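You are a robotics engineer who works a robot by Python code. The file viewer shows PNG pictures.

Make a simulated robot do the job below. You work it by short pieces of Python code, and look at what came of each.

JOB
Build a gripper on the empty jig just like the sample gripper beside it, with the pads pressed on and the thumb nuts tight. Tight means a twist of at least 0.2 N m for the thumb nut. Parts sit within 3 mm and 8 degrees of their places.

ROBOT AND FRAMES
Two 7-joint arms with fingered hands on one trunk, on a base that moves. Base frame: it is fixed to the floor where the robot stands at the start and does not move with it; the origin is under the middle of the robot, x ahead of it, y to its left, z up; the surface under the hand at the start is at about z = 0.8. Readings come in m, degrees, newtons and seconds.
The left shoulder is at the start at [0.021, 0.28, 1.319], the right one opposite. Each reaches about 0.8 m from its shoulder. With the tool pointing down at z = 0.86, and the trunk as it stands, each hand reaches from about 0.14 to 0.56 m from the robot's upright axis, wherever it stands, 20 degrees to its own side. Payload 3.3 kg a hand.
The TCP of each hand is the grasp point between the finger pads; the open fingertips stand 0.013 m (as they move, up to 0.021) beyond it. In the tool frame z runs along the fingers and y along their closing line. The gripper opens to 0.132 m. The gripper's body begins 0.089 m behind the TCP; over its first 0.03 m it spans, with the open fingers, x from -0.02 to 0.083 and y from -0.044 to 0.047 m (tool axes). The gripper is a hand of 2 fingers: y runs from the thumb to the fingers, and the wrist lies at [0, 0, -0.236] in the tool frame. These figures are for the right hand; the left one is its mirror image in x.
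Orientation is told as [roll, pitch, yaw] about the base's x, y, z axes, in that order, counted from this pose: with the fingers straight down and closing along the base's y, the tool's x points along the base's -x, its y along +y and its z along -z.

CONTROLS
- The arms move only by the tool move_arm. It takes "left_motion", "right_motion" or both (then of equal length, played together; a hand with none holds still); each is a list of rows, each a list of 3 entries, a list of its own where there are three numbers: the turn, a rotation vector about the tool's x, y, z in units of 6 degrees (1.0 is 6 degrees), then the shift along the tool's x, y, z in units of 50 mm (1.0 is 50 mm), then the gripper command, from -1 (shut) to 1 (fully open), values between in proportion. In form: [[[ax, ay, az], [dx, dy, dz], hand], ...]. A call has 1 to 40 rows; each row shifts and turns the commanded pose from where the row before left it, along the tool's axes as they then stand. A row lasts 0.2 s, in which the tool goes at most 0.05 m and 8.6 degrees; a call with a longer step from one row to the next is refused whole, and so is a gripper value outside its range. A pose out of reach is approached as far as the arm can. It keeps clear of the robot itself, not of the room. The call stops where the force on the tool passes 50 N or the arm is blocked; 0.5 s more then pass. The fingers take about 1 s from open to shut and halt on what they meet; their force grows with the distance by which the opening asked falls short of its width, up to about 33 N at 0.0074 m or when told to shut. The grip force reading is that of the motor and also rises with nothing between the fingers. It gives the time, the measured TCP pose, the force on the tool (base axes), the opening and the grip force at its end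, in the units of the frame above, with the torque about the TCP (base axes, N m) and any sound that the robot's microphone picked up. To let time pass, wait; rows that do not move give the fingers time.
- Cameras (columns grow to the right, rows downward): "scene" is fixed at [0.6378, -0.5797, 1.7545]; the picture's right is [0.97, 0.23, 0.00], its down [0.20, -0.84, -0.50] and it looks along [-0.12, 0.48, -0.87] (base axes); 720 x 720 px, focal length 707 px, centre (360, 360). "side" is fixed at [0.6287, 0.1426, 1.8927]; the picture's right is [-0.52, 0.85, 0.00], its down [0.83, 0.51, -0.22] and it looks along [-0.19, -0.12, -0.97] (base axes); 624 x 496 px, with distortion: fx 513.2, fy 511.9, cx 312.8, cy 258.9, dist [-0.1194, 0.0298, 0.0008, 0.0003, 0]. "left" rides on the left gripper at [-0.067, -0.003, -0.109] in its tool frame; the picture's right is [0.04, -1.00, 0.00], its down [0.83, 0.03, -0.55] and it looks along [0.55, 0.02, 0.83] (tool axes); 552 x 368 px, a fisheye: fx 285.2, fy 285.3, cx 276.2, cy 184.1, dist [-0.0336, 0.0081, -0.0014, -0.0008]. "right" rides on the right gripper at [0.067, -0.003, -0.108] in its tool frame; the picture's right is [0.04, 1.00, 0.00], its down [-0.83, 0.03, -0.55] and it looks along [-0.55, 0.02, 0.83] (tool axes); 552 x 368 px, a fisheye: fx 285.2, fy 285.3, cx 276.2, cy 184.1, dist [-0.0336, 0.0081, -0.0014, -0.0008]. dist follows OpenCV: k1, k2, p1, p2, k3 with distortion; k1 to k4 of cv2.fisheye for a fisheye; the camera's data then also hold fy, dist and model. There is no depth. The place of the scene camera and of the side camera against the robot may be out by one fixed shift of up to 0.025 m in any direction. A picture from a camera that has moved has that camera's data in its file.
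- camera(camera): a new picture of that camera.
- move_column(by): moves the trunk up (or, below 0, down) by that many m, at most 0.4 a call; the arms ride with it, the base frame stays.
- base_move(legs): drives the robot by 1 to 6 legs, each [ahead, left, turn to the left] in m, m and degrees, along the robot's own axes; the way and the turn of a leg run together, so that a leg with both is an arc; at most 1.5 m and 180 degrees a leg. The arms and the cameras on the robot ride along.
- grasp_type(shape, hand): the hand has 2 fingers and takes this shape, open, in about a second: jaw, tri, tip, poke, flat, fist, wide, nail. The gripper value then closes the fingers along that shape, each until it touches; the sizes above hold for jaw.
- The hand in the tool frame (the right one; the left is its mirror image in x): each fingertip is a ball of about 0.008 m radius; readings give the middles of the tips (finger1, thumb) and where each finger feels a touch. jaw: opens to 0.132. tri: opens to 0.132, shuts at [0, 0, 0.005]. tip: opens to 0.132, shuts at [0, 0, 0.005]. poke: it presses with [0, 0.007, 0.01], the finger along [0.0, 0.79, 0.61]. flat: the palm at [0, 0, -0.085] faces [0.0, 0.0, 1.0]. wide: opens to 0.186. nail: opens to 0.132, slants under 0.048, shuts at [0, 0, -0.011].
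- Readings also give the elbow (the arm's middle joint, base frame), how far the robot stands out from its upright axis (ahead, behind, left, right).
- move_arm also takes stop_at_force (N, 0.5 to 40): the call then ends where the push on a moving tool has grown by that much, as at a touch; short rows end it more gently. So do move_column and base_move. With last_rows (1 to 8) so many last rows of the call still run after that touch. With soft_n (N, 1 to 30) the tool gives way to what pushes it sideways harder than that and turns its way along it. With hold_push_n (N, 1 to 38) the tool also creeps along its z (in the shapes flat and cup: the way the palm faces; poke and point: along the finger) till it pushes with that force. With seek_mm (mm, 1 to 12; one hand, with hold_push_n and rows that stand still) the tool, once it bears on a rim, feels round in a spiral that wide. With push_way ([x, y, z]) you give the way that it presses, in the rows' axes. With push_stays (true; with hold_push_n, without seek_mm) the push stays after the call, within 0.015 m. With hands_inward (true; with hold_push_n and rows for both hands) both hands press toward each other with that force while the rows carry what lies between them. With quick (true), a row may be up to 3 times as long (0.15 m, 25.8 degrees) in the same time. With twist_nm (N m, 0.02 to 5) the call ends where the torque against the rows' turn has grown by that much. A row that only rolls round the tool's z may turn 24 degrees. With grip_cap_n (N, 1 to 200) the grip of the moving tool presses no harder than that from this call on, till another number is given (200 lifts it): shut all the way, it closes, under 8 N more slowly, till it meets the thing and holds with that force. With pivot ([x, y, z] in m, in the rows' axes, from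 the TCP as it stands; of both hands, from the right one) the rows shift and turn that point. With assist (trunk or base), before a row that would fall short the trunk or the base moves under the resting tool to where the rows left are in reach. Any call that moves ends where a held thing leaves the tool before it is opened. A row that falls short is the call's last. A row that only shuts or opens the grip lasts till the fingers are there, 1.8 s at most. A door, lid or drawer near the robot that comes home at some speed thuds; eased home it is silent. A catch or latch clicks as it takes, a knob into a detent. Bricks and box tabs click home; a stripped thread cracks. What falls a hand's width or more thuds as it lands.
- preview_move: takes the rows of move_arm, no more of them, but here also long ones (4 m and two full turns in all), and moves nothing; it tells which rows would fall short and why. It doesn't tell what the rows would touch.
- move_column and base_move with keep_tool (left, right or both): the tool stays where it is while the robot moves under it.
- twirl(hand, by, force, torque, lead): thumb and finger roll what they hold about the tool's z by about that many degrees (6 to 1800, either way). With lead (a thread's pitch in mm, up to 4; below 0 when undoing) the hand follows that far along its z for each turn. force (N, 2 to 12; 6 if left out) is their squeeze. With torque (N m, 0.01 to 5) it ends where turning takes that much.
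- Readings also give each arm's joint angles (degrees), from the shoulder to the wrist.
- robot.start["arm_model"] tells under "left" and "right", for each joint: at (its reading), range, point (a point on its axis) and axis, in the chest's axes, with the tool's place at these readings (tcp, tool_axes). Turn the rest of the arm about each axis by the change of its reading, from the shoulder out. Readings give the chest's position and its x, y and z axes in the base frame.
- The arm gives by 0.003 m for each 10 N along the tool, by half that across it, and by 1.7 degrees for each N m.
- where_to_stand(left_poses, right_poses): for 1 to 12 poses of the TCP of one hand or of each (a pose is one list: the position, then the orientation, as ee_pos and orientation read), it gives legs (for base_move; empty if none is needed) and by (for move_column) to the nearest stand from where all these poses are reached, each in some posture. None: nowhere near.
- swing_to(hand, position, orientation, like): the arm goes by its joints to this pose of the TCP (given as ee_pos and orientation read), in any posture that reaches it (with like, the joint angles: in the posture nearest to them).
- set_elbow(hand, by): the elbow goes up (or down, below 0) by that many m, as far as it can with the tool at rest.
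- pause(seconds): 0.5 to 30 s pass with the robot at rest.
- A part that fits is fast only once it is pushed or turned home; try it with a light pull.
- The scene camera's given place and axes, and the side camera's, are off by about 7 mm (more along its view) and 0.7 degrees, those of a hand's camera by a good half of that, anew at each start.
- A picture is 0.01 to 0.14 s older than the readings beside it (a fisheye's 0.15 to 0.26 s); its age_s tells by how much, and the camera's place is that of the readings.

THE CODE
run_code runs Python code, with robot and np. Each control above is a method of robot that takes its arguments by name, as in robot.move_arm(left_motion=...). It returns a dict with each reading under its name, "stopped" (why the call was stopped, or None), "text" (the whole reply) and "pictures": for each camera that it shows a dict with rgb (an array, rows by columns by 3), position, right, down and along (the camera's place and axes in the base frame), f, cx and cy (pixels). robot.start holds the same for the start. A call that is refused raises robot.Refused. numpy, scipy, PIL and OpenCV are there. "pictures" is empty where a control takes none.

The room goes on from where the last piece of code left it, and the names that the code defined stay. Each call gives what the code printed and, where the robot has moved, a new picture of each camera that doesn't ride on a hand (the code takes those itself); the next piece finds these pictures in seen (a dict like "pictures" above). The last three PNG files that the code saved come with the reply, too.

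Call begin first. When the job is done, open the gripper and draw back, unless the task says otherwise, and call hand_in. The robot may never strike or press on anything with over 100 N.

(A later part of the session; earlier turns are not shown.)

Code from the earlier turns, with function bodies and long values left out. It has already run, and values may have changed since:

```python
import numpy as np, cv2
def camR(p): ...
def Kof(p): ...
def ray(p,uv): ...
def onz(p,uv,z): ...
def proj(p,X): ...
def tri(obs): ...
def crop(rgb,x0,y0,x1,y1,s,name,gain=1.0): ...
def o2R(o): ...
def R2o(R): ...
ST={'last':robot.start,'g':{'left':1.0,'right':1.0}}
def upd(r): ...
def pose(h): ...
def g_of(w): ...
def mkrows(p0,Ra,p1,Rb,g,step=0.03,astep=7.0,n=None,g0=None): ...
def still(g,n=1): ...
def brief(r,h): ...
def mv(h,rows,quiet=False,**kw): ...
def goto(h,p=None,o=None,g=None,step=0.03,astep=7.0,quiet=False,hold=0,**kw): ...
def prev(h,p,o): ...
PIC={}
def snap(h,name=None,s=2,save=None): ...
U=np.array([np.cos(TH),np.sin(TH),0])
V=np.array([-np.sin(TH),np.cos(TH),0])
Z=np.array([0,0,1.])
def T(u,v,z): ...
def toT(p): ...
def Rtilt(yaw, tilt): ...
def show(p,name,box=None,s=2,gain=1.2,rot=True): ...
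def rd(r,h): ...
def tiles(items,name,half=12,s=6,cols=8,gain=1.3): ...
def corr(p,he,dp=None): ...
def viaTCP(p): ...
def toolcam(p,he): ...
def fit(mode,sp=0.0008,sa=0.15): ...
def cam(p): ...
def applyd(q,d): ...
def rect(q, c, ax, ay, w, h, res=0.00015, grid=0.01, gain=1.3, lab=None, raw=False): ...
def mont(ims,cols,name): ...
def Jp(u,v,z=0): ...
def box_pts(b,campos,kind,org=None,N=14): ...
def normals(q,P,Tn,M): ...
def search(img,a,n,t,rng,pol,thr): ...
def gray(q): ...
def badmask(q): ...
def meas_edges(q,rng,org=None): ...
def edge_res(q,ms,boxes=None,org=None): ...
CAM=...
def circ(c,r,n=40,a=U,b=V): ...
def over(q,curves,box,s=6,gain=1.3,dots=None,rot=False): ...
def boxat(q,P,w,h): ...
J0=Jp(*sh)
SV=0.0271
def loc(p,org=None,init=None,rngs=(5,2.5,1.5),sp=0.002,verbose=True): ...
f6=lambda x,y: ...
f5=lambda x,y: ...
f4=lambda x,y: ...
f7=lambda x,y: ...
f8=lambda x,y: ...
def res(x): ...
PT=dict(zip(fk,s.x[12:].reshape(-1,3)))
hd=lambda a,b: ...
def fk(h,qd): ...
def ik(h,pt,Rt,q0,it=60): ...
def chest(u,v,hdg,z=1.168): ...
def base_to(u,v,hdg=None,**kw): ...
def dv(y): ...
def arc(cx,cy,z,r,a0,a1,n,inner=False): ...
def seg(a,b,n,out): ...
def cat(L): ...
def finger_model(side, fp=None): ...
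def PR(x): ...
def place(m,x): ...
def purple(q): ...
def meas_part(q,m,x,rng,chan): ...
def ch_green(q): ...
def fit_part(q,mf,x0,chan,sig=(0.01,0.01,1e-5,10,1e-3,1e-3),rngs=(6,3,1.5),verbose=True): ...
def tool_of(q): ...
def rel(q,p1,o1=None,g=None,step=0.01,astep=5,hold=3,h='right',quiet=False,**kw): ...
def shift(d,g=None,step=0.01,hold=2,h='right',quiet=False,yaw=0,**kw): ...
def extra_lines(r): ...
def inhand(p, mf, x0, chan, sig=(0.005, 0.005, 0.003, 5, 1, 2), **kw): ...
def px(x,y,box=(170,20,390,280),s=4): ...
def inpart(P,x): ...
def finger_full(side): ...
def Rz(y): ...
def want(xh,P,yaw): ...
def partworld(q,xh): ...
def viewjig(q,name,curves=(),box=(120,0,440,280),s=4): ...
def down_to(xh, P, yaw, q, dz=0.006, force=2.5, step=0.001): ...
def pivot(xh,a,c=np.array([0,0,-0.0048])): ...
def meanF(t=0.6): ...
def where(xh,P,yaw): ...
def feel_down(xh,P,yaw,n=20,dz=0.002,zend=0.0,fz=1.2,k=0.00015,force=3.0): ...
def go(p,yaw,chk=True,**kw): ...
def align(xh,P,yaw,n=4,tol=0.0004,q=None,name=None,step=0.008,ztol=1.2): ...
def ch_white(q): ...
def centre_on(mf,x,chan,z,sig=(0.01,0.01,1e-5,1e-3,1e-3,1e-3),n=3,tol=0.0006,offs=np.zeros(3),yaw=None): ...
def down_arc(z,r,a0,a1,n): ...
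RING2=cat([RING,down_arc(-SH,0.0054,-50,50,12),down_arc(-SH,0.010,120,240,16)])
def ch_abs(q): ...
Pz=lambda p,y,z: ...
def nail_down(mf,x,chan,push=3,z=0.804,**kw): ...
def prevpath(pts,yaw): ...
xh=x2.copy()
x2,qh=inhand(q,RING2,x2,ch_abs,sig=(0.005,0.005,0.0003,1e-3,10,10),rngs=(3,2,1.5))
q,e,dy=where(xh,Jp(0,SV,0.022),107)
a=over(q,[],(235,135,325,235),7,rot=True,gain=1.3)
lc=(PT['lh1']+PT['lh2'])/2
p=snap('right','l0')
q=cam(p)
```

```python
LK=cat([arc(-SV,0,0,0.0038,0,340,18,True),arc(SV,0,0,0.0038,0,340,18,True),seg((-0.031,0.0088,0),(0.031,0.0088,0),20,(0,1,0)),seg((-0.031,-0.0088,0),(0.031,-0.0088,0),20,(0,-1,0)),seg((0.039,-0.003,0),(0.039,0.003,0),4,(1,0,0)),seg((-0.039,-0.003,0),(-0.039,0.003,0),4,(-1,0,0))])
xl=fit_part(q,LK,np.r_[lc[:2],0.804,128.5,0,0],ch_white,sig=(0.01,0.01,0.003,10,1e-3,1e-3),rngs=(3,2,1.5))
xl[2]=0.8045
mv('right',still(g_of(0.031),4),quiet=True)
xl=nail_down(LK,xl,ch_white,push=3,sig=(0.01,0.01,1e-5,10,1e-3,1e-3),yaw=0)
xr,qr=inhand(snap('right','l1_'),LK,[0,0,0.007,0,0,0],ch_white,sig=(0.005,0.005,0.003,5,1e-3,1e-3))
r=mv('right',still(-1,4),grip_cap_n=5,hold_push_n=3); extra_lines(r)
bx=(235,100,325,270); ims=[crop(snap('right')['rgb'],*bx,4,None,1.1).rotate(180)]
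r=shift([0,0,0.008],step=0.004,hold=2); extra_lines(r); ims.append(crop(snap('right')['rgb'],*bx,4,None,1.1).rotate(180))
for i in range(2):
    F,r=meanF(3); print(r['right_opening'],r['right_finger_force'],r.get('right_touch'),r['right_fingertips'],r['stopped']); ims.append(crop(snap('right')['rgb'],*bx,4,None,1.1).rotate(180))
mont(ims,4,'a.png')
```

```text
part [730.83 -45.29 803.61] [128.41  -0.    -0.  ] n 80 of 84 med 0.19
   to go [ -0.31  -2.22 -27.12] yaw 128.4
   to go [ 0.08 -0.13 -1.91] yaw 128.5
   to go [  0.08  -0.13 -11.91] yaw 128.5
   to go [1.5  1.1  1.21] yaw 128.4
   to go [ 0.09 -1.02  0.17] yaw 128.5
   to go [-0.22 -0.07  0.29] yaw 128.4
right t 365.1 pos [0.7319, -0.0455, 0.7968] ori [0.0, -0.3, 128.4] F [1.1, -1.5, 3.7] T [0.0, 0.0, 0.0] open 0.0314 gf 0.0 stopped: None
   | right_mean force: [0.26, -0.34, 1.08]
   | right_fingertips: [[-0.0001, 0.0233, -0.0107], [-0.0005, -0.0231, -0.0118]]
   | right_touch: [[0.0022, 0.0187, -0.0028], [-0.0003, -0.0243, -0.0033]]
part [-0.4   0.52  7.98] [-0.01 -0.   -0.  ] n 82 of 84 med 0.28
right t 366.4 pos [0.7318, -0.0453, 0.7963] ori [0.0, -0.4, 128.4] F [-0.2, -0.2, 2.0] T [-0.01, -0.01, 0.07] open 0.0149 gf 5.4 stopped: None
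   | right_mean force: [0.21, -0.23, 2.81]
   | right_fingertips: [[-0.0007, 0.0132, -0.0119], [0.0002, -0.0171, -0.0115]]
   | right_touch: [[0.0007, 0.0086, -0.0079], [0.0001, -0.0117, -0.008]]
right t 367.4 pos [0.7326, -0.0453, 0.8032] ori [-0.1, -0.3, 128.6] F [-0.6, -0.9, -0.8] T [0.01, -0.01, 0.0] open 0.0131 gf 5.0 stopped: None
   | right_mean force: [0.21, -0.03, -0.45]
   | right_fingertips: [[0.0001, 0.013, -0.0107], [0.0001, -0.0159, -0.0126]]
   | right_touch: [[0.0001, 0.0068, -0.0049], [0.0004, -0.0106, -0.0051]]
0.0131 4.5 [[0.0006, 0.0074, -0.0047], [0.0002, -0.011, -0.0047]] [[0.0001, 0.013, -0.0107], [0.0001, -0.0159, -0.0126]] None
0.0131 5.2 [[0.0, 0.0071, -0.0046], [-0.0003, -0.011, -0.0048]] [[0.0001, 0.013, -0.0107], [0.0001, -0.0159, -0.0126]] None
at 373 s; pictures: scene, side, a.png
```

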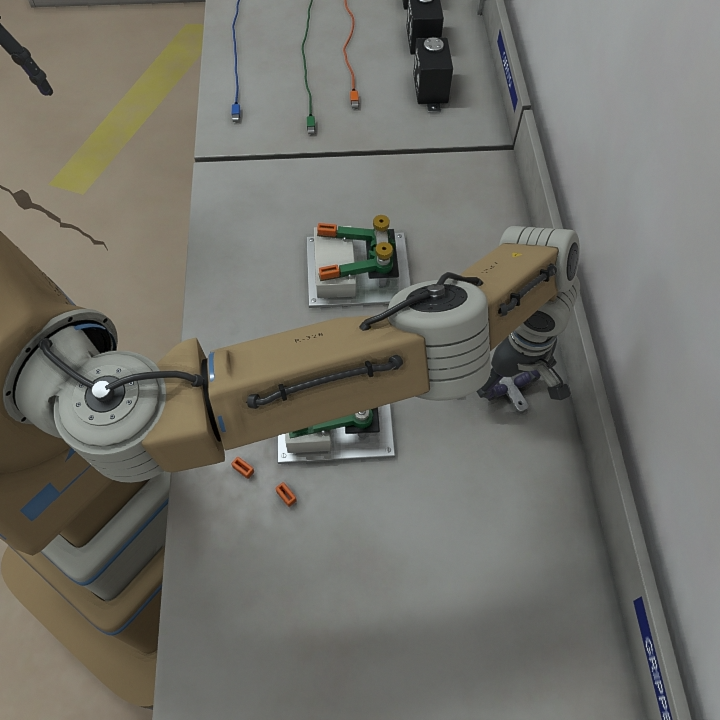

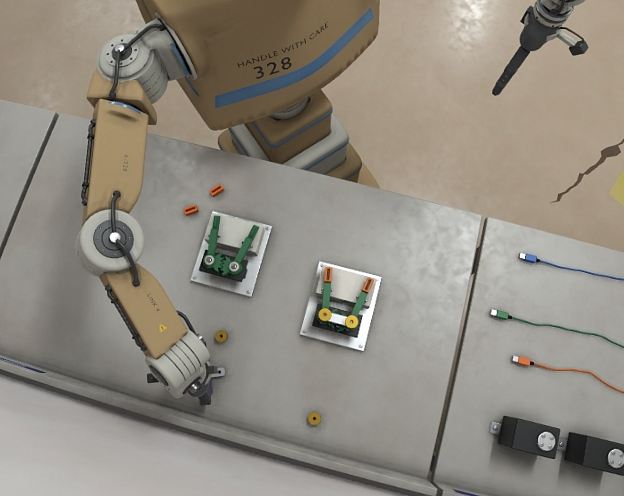

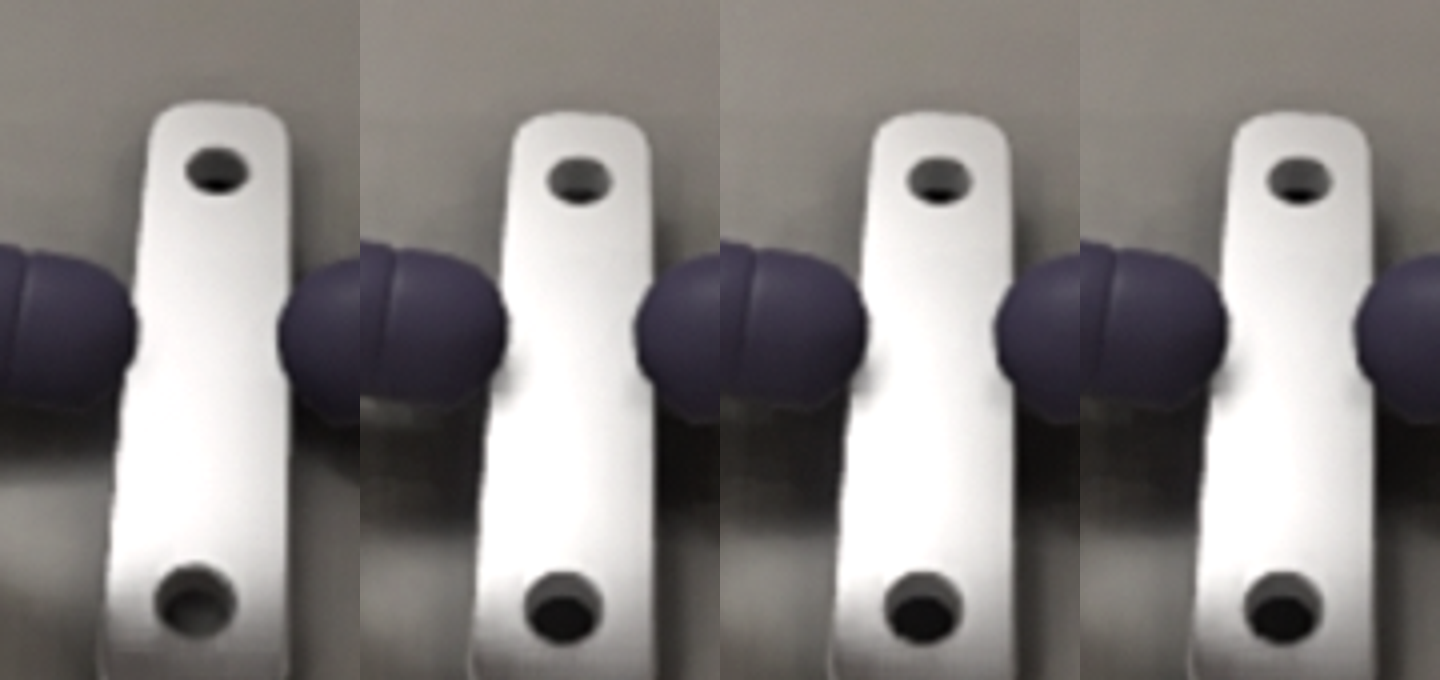

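```python
p=snap('right','l2')
x0,_=inhand(PIC['l1_'],LK,xr,ch_white,sig=(0.005,0.005,0.003,5,1e-3,5),rngs=(2,1.5))
xh,qh=inhand(p,LK,[0,-0.0015,0.0065,0,0,0],ch_white,sig=(0.005,0.005,0.003,5,1e-3,5),rngs=(4,2,1.5))
shift([0,0,0.04],step=0.008,hold=0,quiet=True)
r=go(T(0.62,-0.27,0.895),120,step=0.015,astep=4,quiet=True); assert r['right_opening']>0.01
r=go(Jp(0,0,0.052),107,step=0.015,astep=4,hold=3); assert r['right_opening']>0.01
p=snap('right','l3'); q=loc(p,rngs=(8,4,2.5,1.5),sp=0.004)
x2,qh=inhand(p,LK,xh,ch_abs,sig=(0.005,0.005,0.003,5,1e-3,5),rngs=(3,2,1.5))
mont([over(qh,[place(LK,x2)[0]],(235,70,325,270),6,rot=True,gain=1.1),over(q,[(circ(Jp(0,s_*SV,0.0365),0.002,16),1) for s_ in(-1,1)],(235,70,325,270),6,rot=True,gain=1.1)],2,'a.png')
```

```text
part [0.05 0.55 7.1 ] [-0.05 -0.   -0.99] n 82 of 84 med 0.21
part [-0.2  -2.12  5.05] [ 0.19  0.   -0.69] n 72 of 84 med 0.18
   joints [112.8, 53.5, -119.3, 86.2, -78.8, 12.9, -23.9]
right t 379.3 pos [0.524, -0.1333, 0.8982] ori [0.1, 0.1, 106.9] F [0.0, 0.1, 0.6] T [0.02, 0.01, -0.03] open 0.013 gf 5.6 stopped: None
   joints [123.2, 54.5, -121.6, 131.7, -74.4, 9.6, 32.1]
loc d mm [ 0.55  0.48 -0.3 ] deg [-0.02 -0.03 -0.11] n 59 inl 58 med 0.1
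part [-0.48 -2.16  4.84] [ 0.31  0.   -1.07] n 72 of 84 med 0.54
at 379 s; pictures: scene, side, a.png
```

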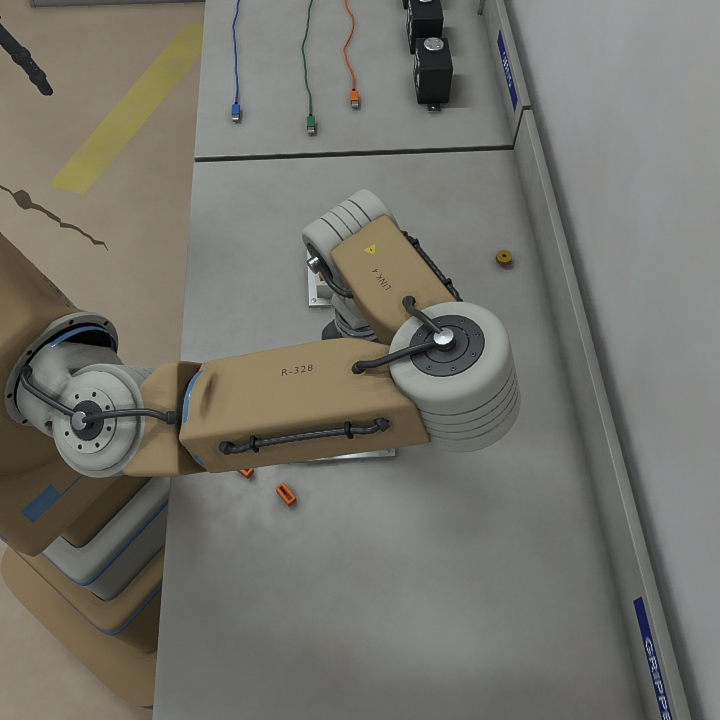

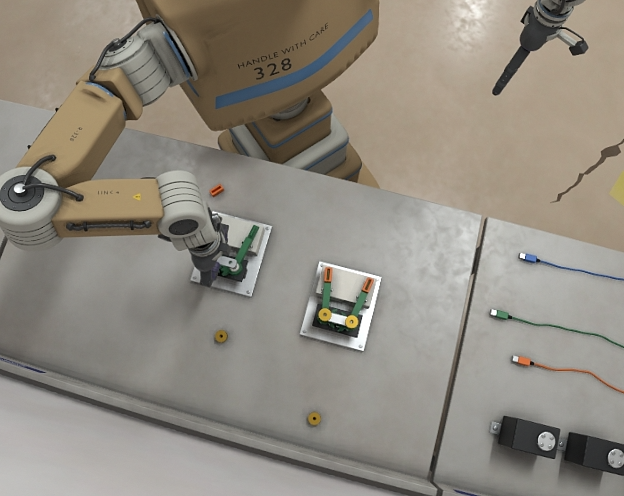

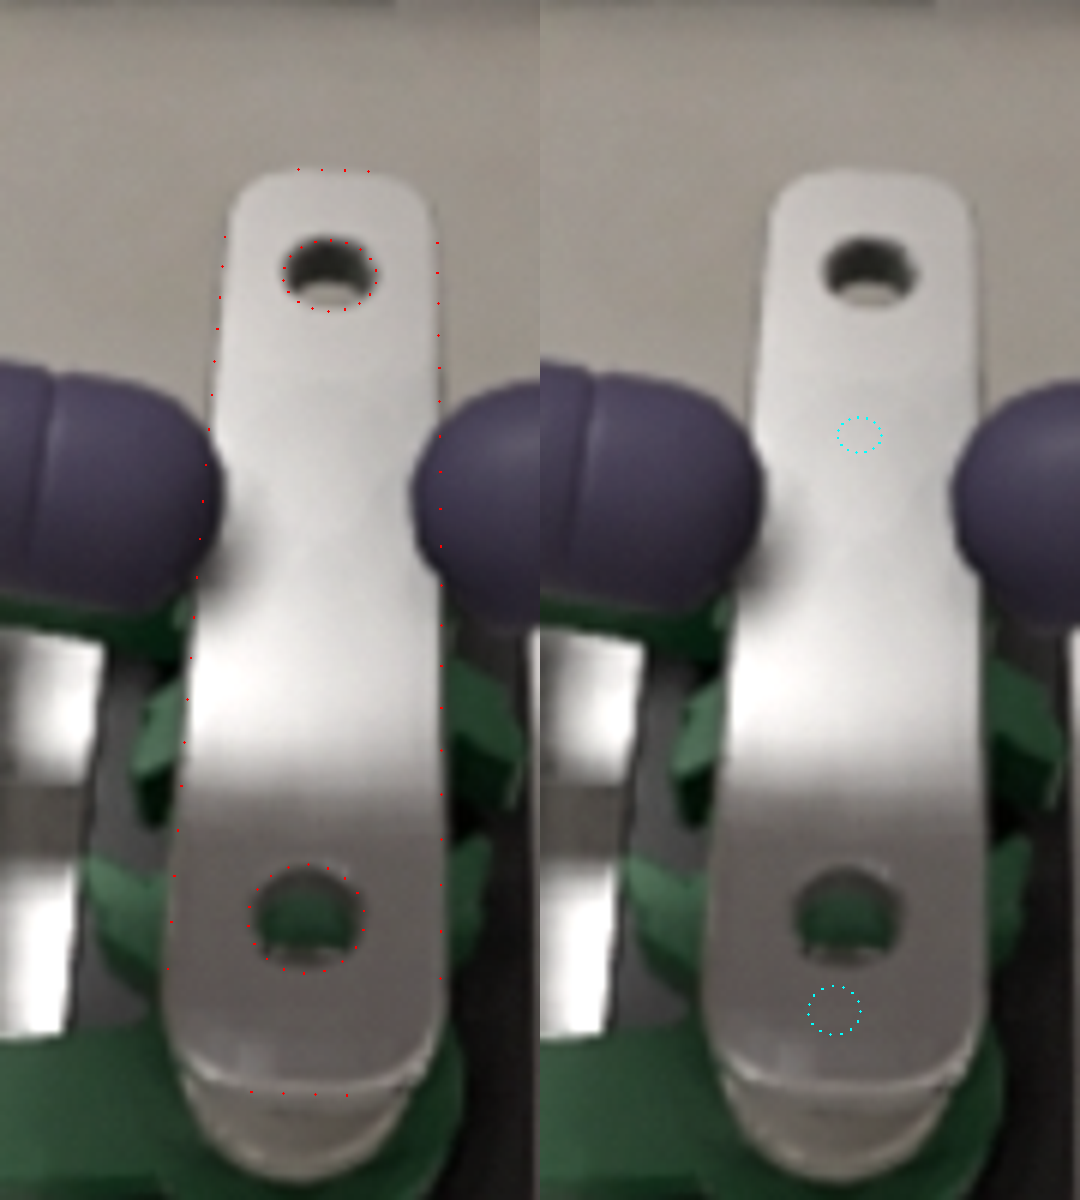

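```python
xh=np.array([-0.0006,-0.00213,0.0058,0.2,0,0.2])
q=align(xh,Jp(0,0,0.0435),107,q=q,n=4,tol=0.0004)
def vlink(q,name): mont([over(q,[(circ(Jp(0,s_*SV,0.0365),0.002,16),1) for s_ in(-1,1)],boxat(q,Jp(0,s_*SV,0.037),50,50),11,rot=True,gain=1.4) for s_ in (-1,1)],2,name)
vlink(q,'a.png')
```

```text
err u,v,z mm [ 0.77 -0.07 15.8 ] yaw,roll,pitch 0.08 [0.11 0.38]
   err u,v,z mm [-0.07  0.98 -0.47] yaw,roll,pitch 0.15 [0.12 0.4 ]
   err u,v,z mm [ 0.08  0.99 -0.43] yaw,roll,pitch 0.14 [0.16 0.36]
   err u,v,z mm [1.19 0.42 0.69] yaw,roll,pitch 0.12 [0.11 0.35]
   err u,v,z mm [1.09 0.36 0.68] yaw,roll,pitch 0.11 [0.1  0.34]
at 384 s; pictures: scene, side, a.png
```

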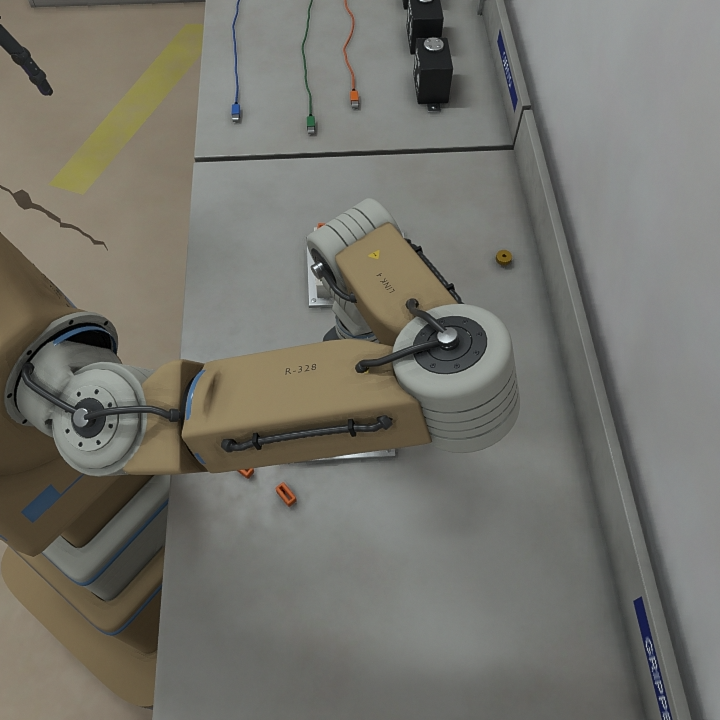

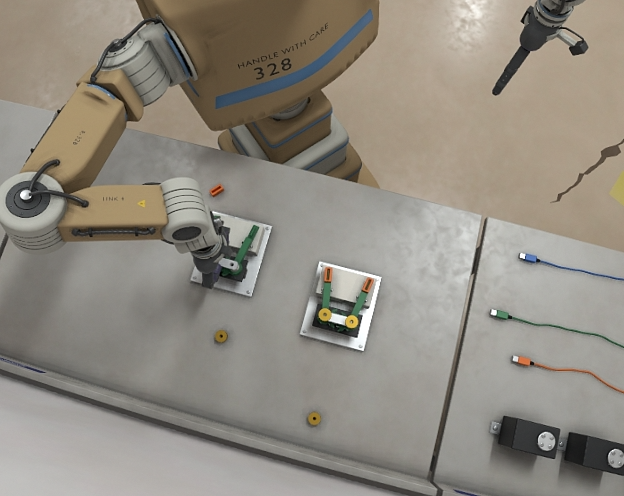

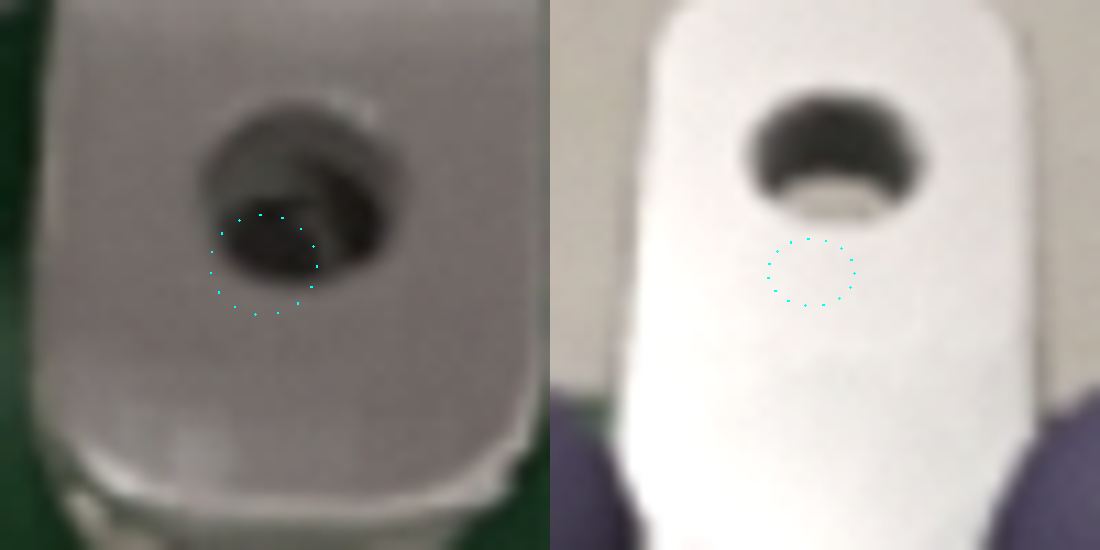

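```python
q=align(xh,Jp(0,-0.0002,0.043),107,q=q,n=8,tol=0.00045,ztol=1.5)
P=Jp(0,0,0.027)
def step_down(xh,P,yaw,dz,n,force=1.5,gain=0.5,zend=0):
    q,e,dy=where(xh,P,yaw)
    for i in range(n):
        d=-gain*(e[0]*U+e[1]*V)/1000-Z*min(dz,max(0.0005,(e[2]-zend)/1000))
        r=shift(d,step=0.0008,hold=2,quiet=True,stop_at_force=force); st=r['stopped']; F,r=meanF(0.5); q,e,dy=where(xh,P,yaw)
        print('  ',e.round(2),round(dy,2),'F',toT(F).round(1),'open',r['right_opening'])
        if st or F[2]>1.0 or e[2]<zend+0.3: break
    return q,e,F
q,e,F=step_down(xh,P,107,0.002,3)
x2,qh=inhand(q,LK,x2,ch_abs,sig=(0.005,0.005,0.003,5,1e-3,5),rngs=(3,2,1.5))
vlink(q,'a.png')
```

```text
err u,v,z mm [1.09 0.56 1.18] yaw,roll,pitch 0.11 [0.1  0.34]
   err u,v,z mm [ 0.46  0.16 -0.69] yaw,roll,pitch 0.14 [0.19 0.37]
   err u,v,z mm [ 0.47  0.18 -0.63] yaw,roll,pitch 0.14 [0.18 0.37]
   err u,v,z mm [ 0.03 -0.02  0.15] yaw,roll,pitch 0.15 [0.08 0.36]
   [-0.93  0.58 14.25] 0.13 F [ 0.3 -0.3 -0.3] open 0.013
right t 390.0 pos [0.5243, -0.1324, 0.8796] ori [0.1, 0.1, 106.9] F [1.8, 1.3, 0.7] T [0.05, 0.02, 0.0] open 0.0131 gf 5.6 stopped: stopped in row 2 (right hand): the force on the tool changed by as much as was asked; the commanded pose now lies on the row's line, as far along as the tool got
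   [-0.98  0.49 13.67] 0.12 F [1.4 0.6 1. ] open 0.0131
part [-0.64 -2.3   5.44] [ 0.45  0.   -0.88] n 71 of 84 med 0.47
at 391 s; pictures: scene, side, a.png
```

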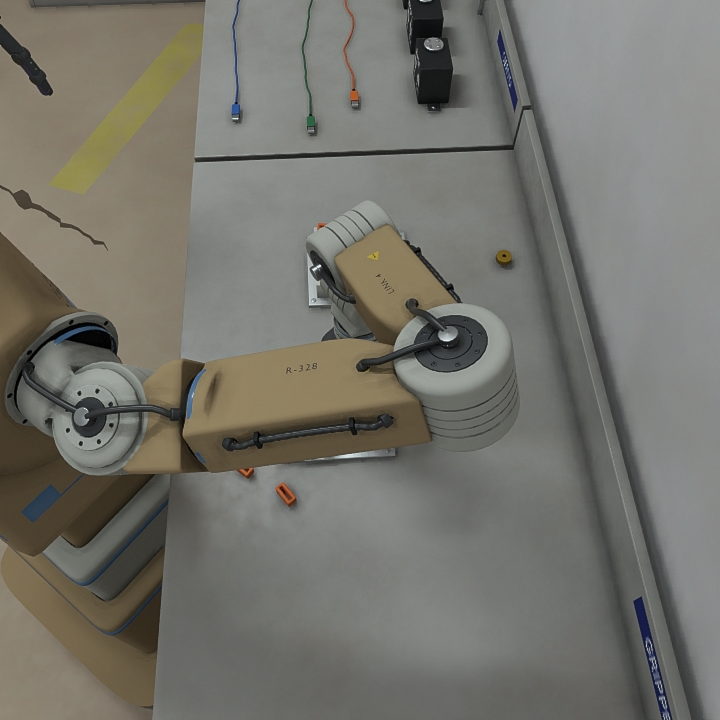

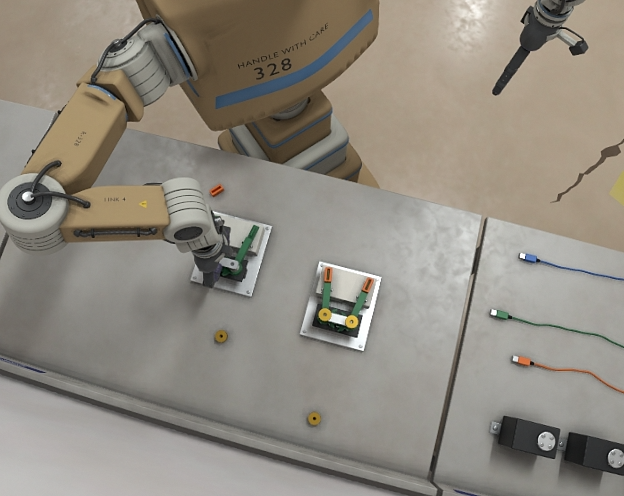

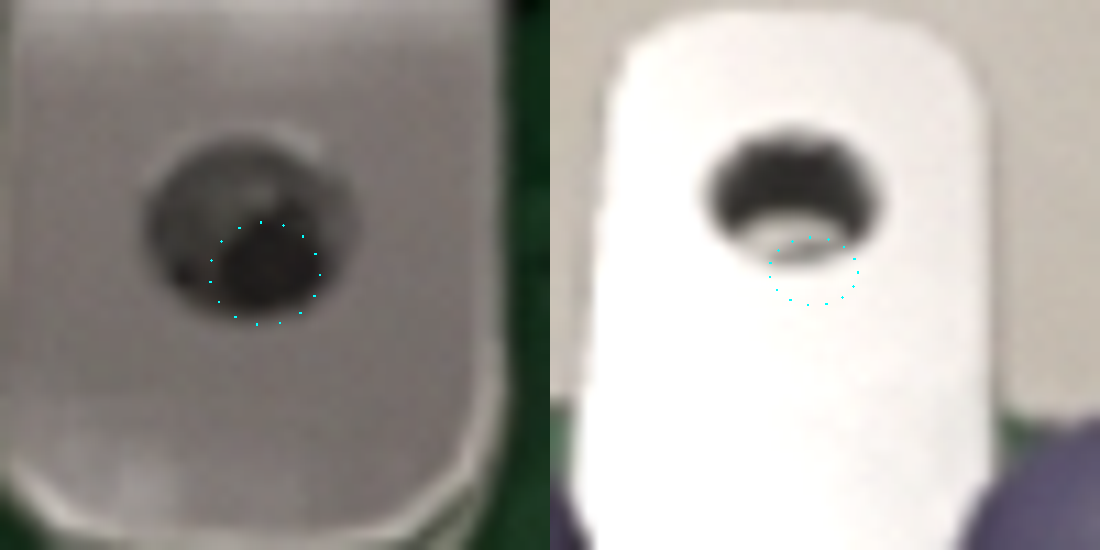

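```python
shift(0.0004*U+0.0001*V,hold=3,quiet=True); F,r=meanF(); q,e,dy=where(xh,P,107); print(e,toT(F))
q,e,F=feel_down(xh,P,107,n=14,dz=0.0013,zend=1.0,fz=0.9,k=0.0002,force=2.0)
x2,qh=inhand(q,LK,x2,ch_abs,sig=(0.005,0.005,0.003,5,1e-3,5),rngs=(3,2,1.5))
vlink(q,'a.png')
```

```text
[-0.3587  0.2399 13.4188] [ 0.1593 -0.2997 -0.41  ]
   [ 0.74  0.44 12.99] 0.1 F [-0.4  0.5  0.1] T [0.01, -0.02, 0.0]
   [ 0.42  0.29 12.56] 0.11 F [ 0.2 -0.  -0.2] T [-0.03, -0.03, -0.01]
   [-0.06  0.95 10.08] 0.14 F [ 0.1 -0.  -0.5] T [-0.02, -0.02, -0.02]
   [0.06 0.65 8.81] 0.09 F [ 0.2 -0.2 -0.1] T [0.0, 0.0, -0.04]
   [0.17 0.23 8.22] 0.11 F [ 0.1 -0.1 -0.3] T [-0.04, 0.0, 0.04]
   [-0.23  0.7   6.59] 0.09 F [ 0.   0.2 -0.3] T [0.03, 0.0, 0.01]
   [-0.36  0.57  5.25] 0.09 F [ 1.1  0.2 -0.1] T [0.02, 0.01, -0.04]
   [-0.4   0.28  3.82] 0.08 F [1.6 0.2 0.3] T [-0.02, 0.01, 0.0]
   [ 0.27 -0.05  3.49] 0.09 F [-0.3  0.1 -0.5] T [0.01, -0.01, 0.0]
   [-0.01 -0.09  3.13] 0.1 F [ 0.1  0.4 -0.4] T [0.03, 0.0, -0.03]
right t 408.3 pos [0.5241, -0.1328, 0.8666] ori [0.1, 0.1, 106.9] F [0.4, 0.8, 0.4] T [-0.02, 0.0, -0.01] open 0.0118 gf 5.5 stopped: stopped in row 4 (right hand): the force on the tool changed by as much as was asked; the commanded pose now lies on the row's line, as far along as the tool got
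   [-0.41  0.67  1.34] 0.1 F [1.2 0.3 1.2] T [0.0, -0.02, -0.01]
part [-0.05 -2.12  5.76] [0.12 0.   1.93] n 57 of 84 med 0.3
at 409 s; pictures: scene, side, a.png
```

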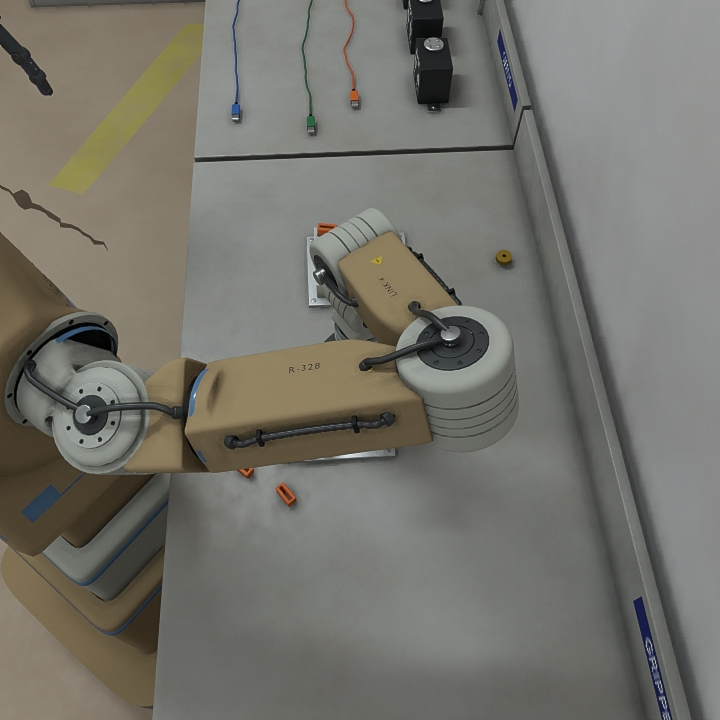

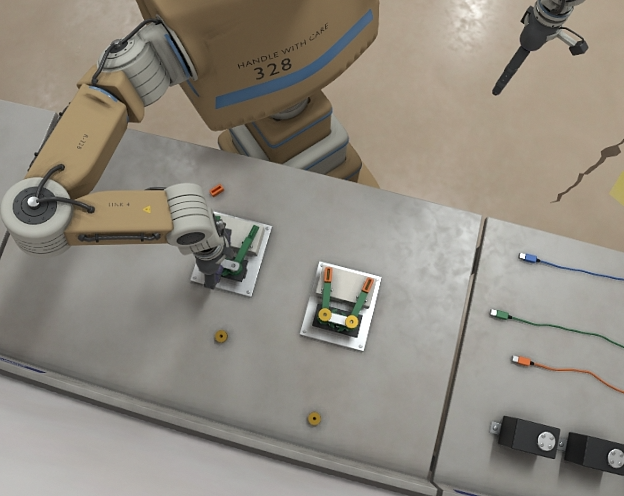

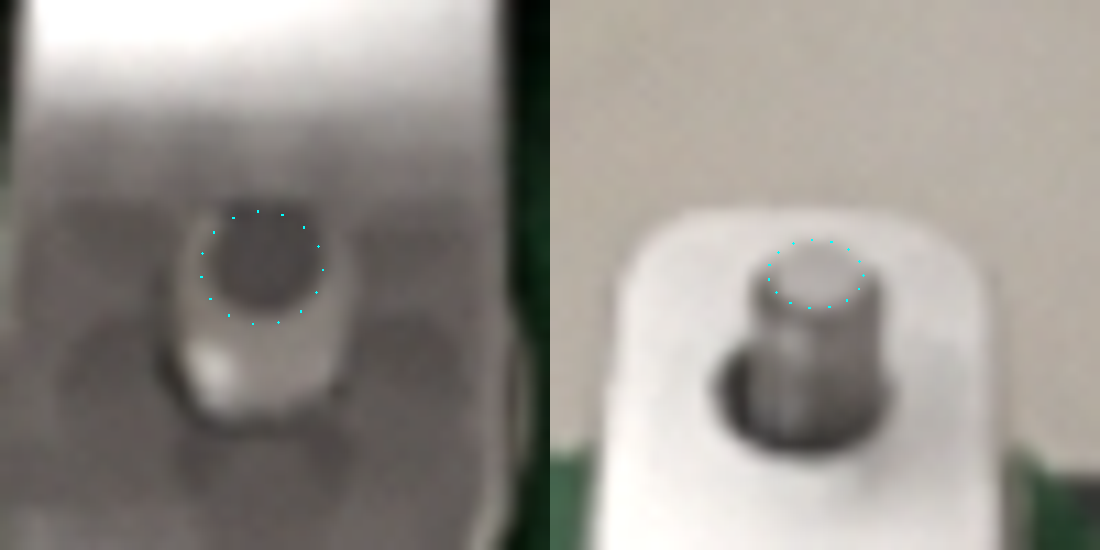

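```python
shift(0.0003*U-0.0006*Z,hold=2,quiet=True)
r=mv('right',still(g_of(0.02),2)+still(g_of(0.028),3),grip_cap_n=200)
shift([0,0,0.03],step=0.006,hold=2,quiet=True)
go(Jp(0.02,0,0.06),150,hold=4)
p=snap('right','l5'); q=loc(p,init=ST['d'],sp=0.004)
w=fit_part(q,LK,np.r_[Jp(0,0,0.027),107,0,0],ch_abs,sig=(0.0005,0.0005,0.003,1,1e-3,3),rngs=(3,2,1.5)); print(toT(w[:3]-J0)*1000)
over(q,[],boxat(q,Jp(0,0,0.02),180,150),7,rot=True).save('a.png')
```

```text
right t 411.5 pos [0.5245, -0.1331, 0.8662] ori [0.2, 0.1, 106.9] F [-0.5, -0.2, -0.8] T [-0.01, -0.02, -0.02] open 0.0275 gf 0.0 stopped: None
right t 415.3 pos [0.5455, -0.1295, 0.9032] ori [-0.1, 0.2, 150.0] F [0.4, -1.0, 0.3] T [0.05, -0.02, 0.02] open 0.0276 gf 0.2 stopped: None
   joints [123.7, 56.3, -122.0, 127.4, -76.0, 10.4, -16.9]
loc d mm [1.05 1.59 0.25] deg [ 0.04 -0.12 -0.01] n 68 inl 66 med 0.08
part [ 525.95 -133.12  872.65] [107.07  -0.     0.07] n 69 of 84 med 0.19
[-0.3467  0.4518 28.1471]
at 415 s; pictures: scene, side, a.png
```

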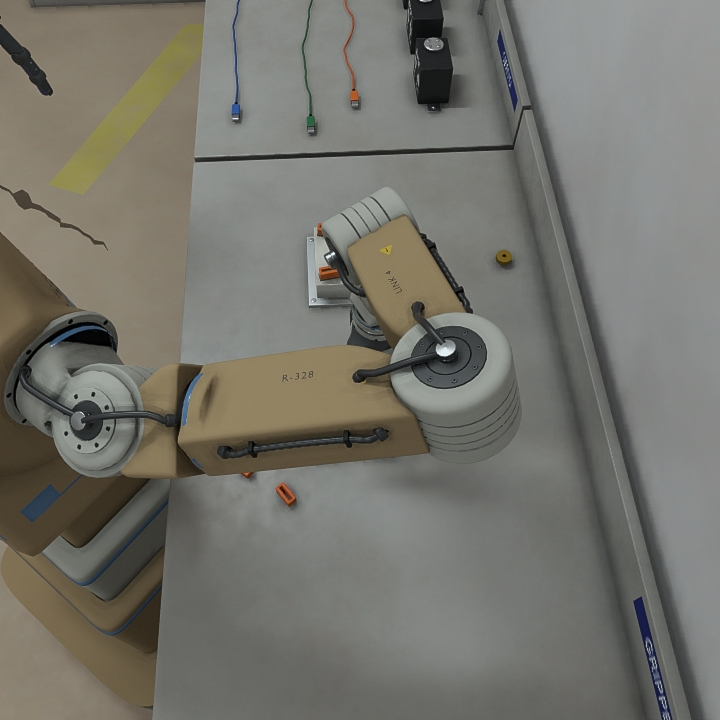

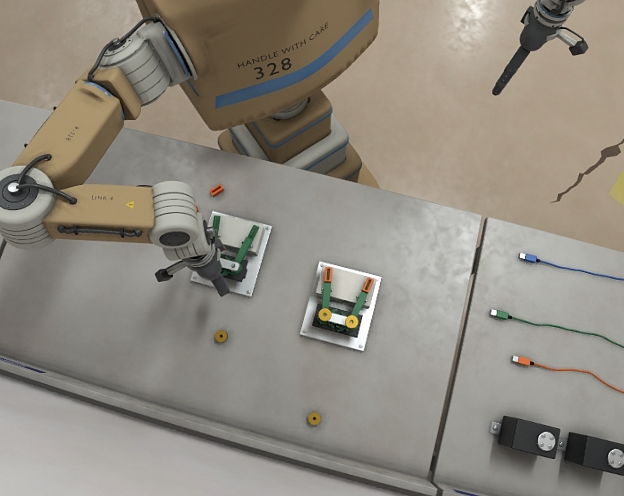

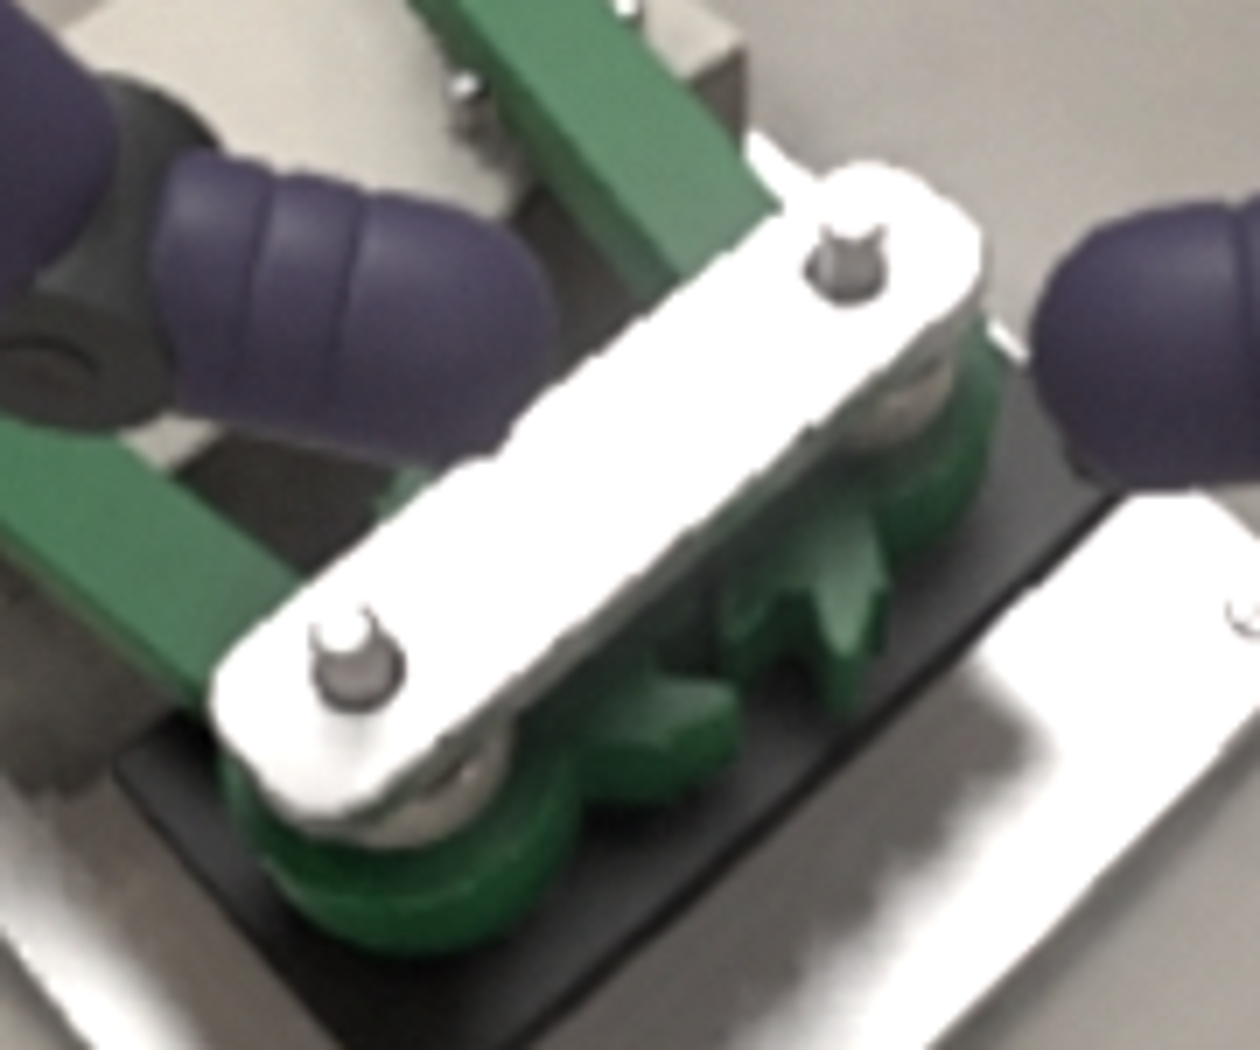

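```python
go(T(0.606,-0.248,0.92),107,quiet=True)
upd(robot.grasp_type(shape='tip',hand='right')); mv('right',still(g_of(0.042),6),quiet=True)
go(T(0.606,-0.248,0.86),107,step=0.015,hold=4)
p=snap('right','n0'); q=cam(p)
c=np.r_[PT['nutA'][:2],0.818]
a=rect(q,c,U,-V,0.05,0.05,0.00008,grid=0.005)
b=rect(CAM['j1'],np.r_[PT['nutA'][:2],0.81],dv(hd(CAM['j1']['position'],c)-90),-Z,0.05,0.05,0.00008,grid=0.005)
mont([a,b],2,'a.png'); show(p,'b.png')
```

```text
joints [120.1, 48.8, -124.1, 87.9, -78.3, 18.7, -5.9]
right t 423.4 pos [0.654, -0.0594, 0.8584] ori [0.3, 0.2, 106.8] F [-0.2, 0.3, -0.8] T [-0.01, 0.04, 0.0] open 0.0414 gf 0.0 stopped: None
   joints [110.5, 48.4, -124.2, 85.8, -70.9, 13.8, -5.2]
at 423 s; pictures: scene, side, a.png, b.png
```

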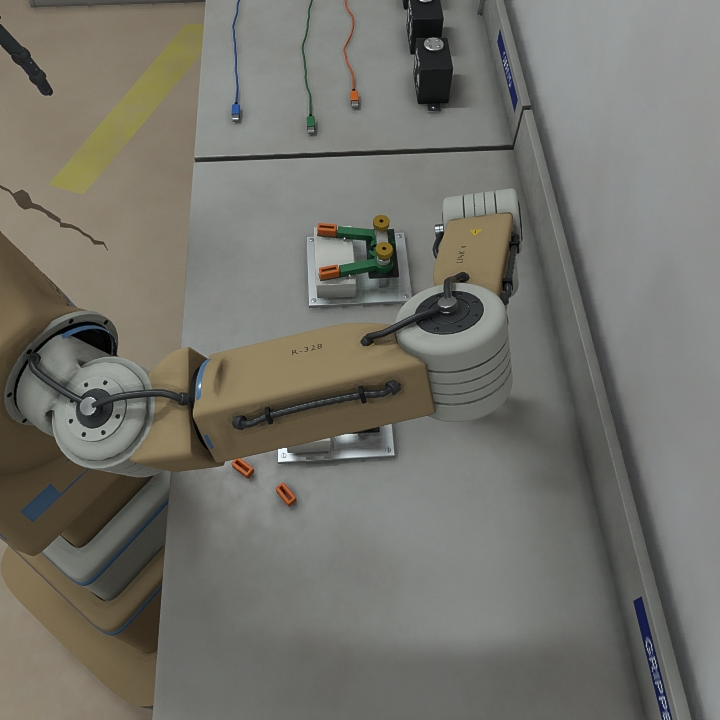

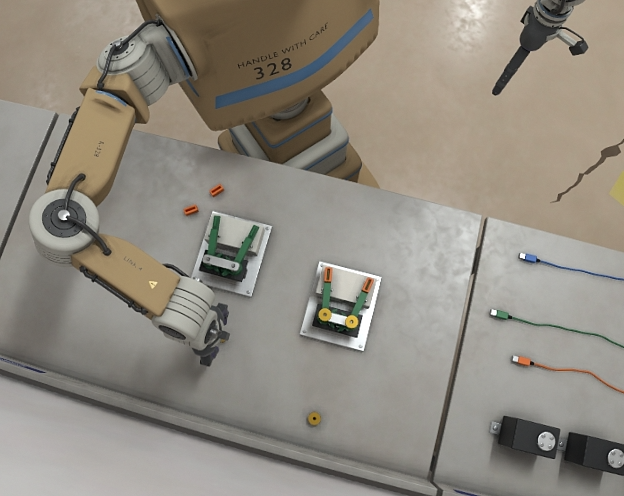

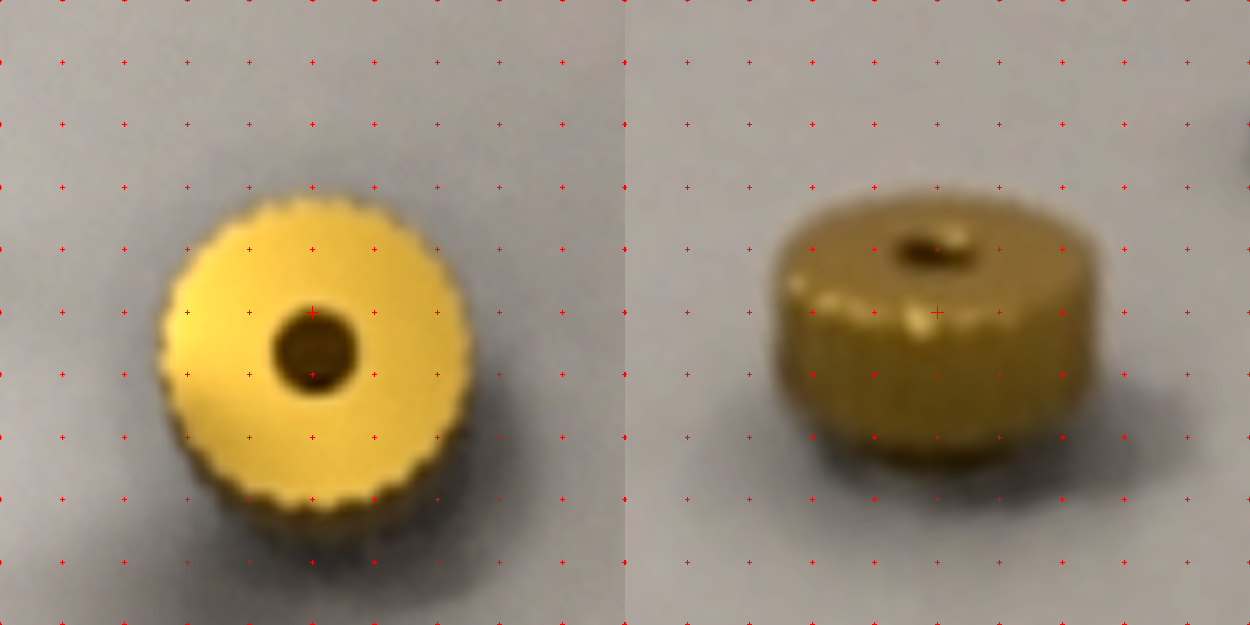

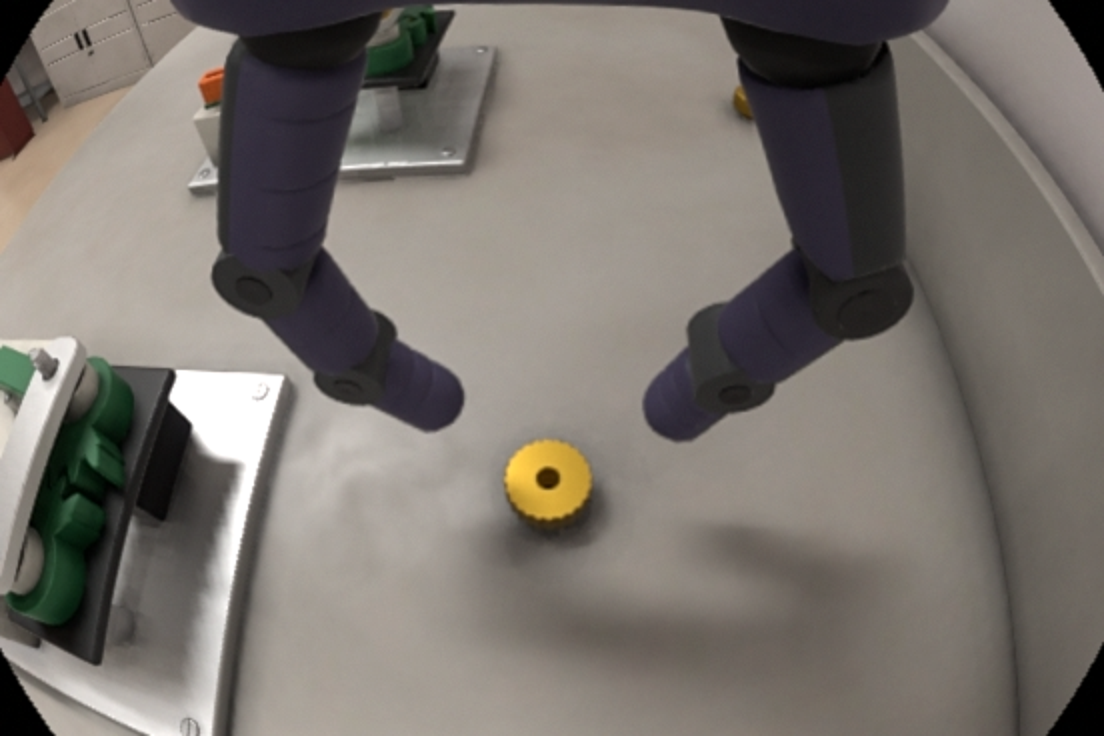

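```python
NUT=cat([arc(0,0,0,0.0127,0,351,40),arc(0,0,0,0.0034,0,340,18,True)])
def ch_gold(q): a=q['rgb'].astype(float); return (a[...,0]-a[...,2],-1,6),(a[...,0],-1,4)
xn=fit_part(q,NUT,np.r_[c[:2]-0.002*V[:2],0.816,0,0,0],ch_gold,sig=(0.01,0.01,1e-5,1e-3,1e-3,1e-3),rngs=(5,3,1.5))
fit_part(q,NUT,xn,ch_gold,sig=(0.01,0.01,0.01,1e-3,1e-3,1e-3),rngs=(2,1.5))
xn,q=centre_on(NUT,xn,ch_gold,0.832,n=1); xn,q=centre_on(NUT,xn,ch_gold,0.8158,n=4,tol=0.0005)
p=snap('right','n1'); p0,R=tool_of(cam(p))
xe,qe=inhand(p,NUT,[0,0,0.816-p0[2],0,0,0],ch_gold,sig=(0.005,0.005,1e-5,1e-3,1e-3,1e-3)); inhand(p,NUT,xe,ch_gold,sig=(0.005,0.005,0.005,1e-3,1e-3,1e-3))
print(ST['last']['right_fingertips'])
over(qe,[place(NUT,xe)[0]],(200,110,360,230),7,rot=True,gain=1.2).save('a.png')
```

```text
part [653.27 -62.33 816.  ] [-0. -0. -0.] n 52 of 58 med 0.48
part [652.7  -60.89 812.06] [-0. -0. -0.] n 52 of 58 med 0.1
   to go [ -1.01  -3.41 -27.13] yaw -0.0
   to go [-1.09 -0.46  0.04] yaw -0.0
   to go [ -1.09  -0.45 -16.16] yaw -0.0
   to go [ 0.23  0.49 -0.59] yaw -0.0
   to go [ 0.91  0.04 -0.15] yaw -0.0
   to go [ 0.89  0.06 -0.2 ] yaw -0.0
   to go [ 0.9   0.07 -0.2 ] yaw -0.0
part [ 0.06 -0.92 -0.  ] [-0. -0.  0.] n 54 of 58 med 0.65
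part [ 2.1  -0.84 -3.65] [-0. -0.  0.] n 54 of 58 med 0.17
[[0.0006, 0.029, 0.0056], [-0.0005, -0.0302, 0.0051]]
at 431 s; pictures: scene, side, a.png
```

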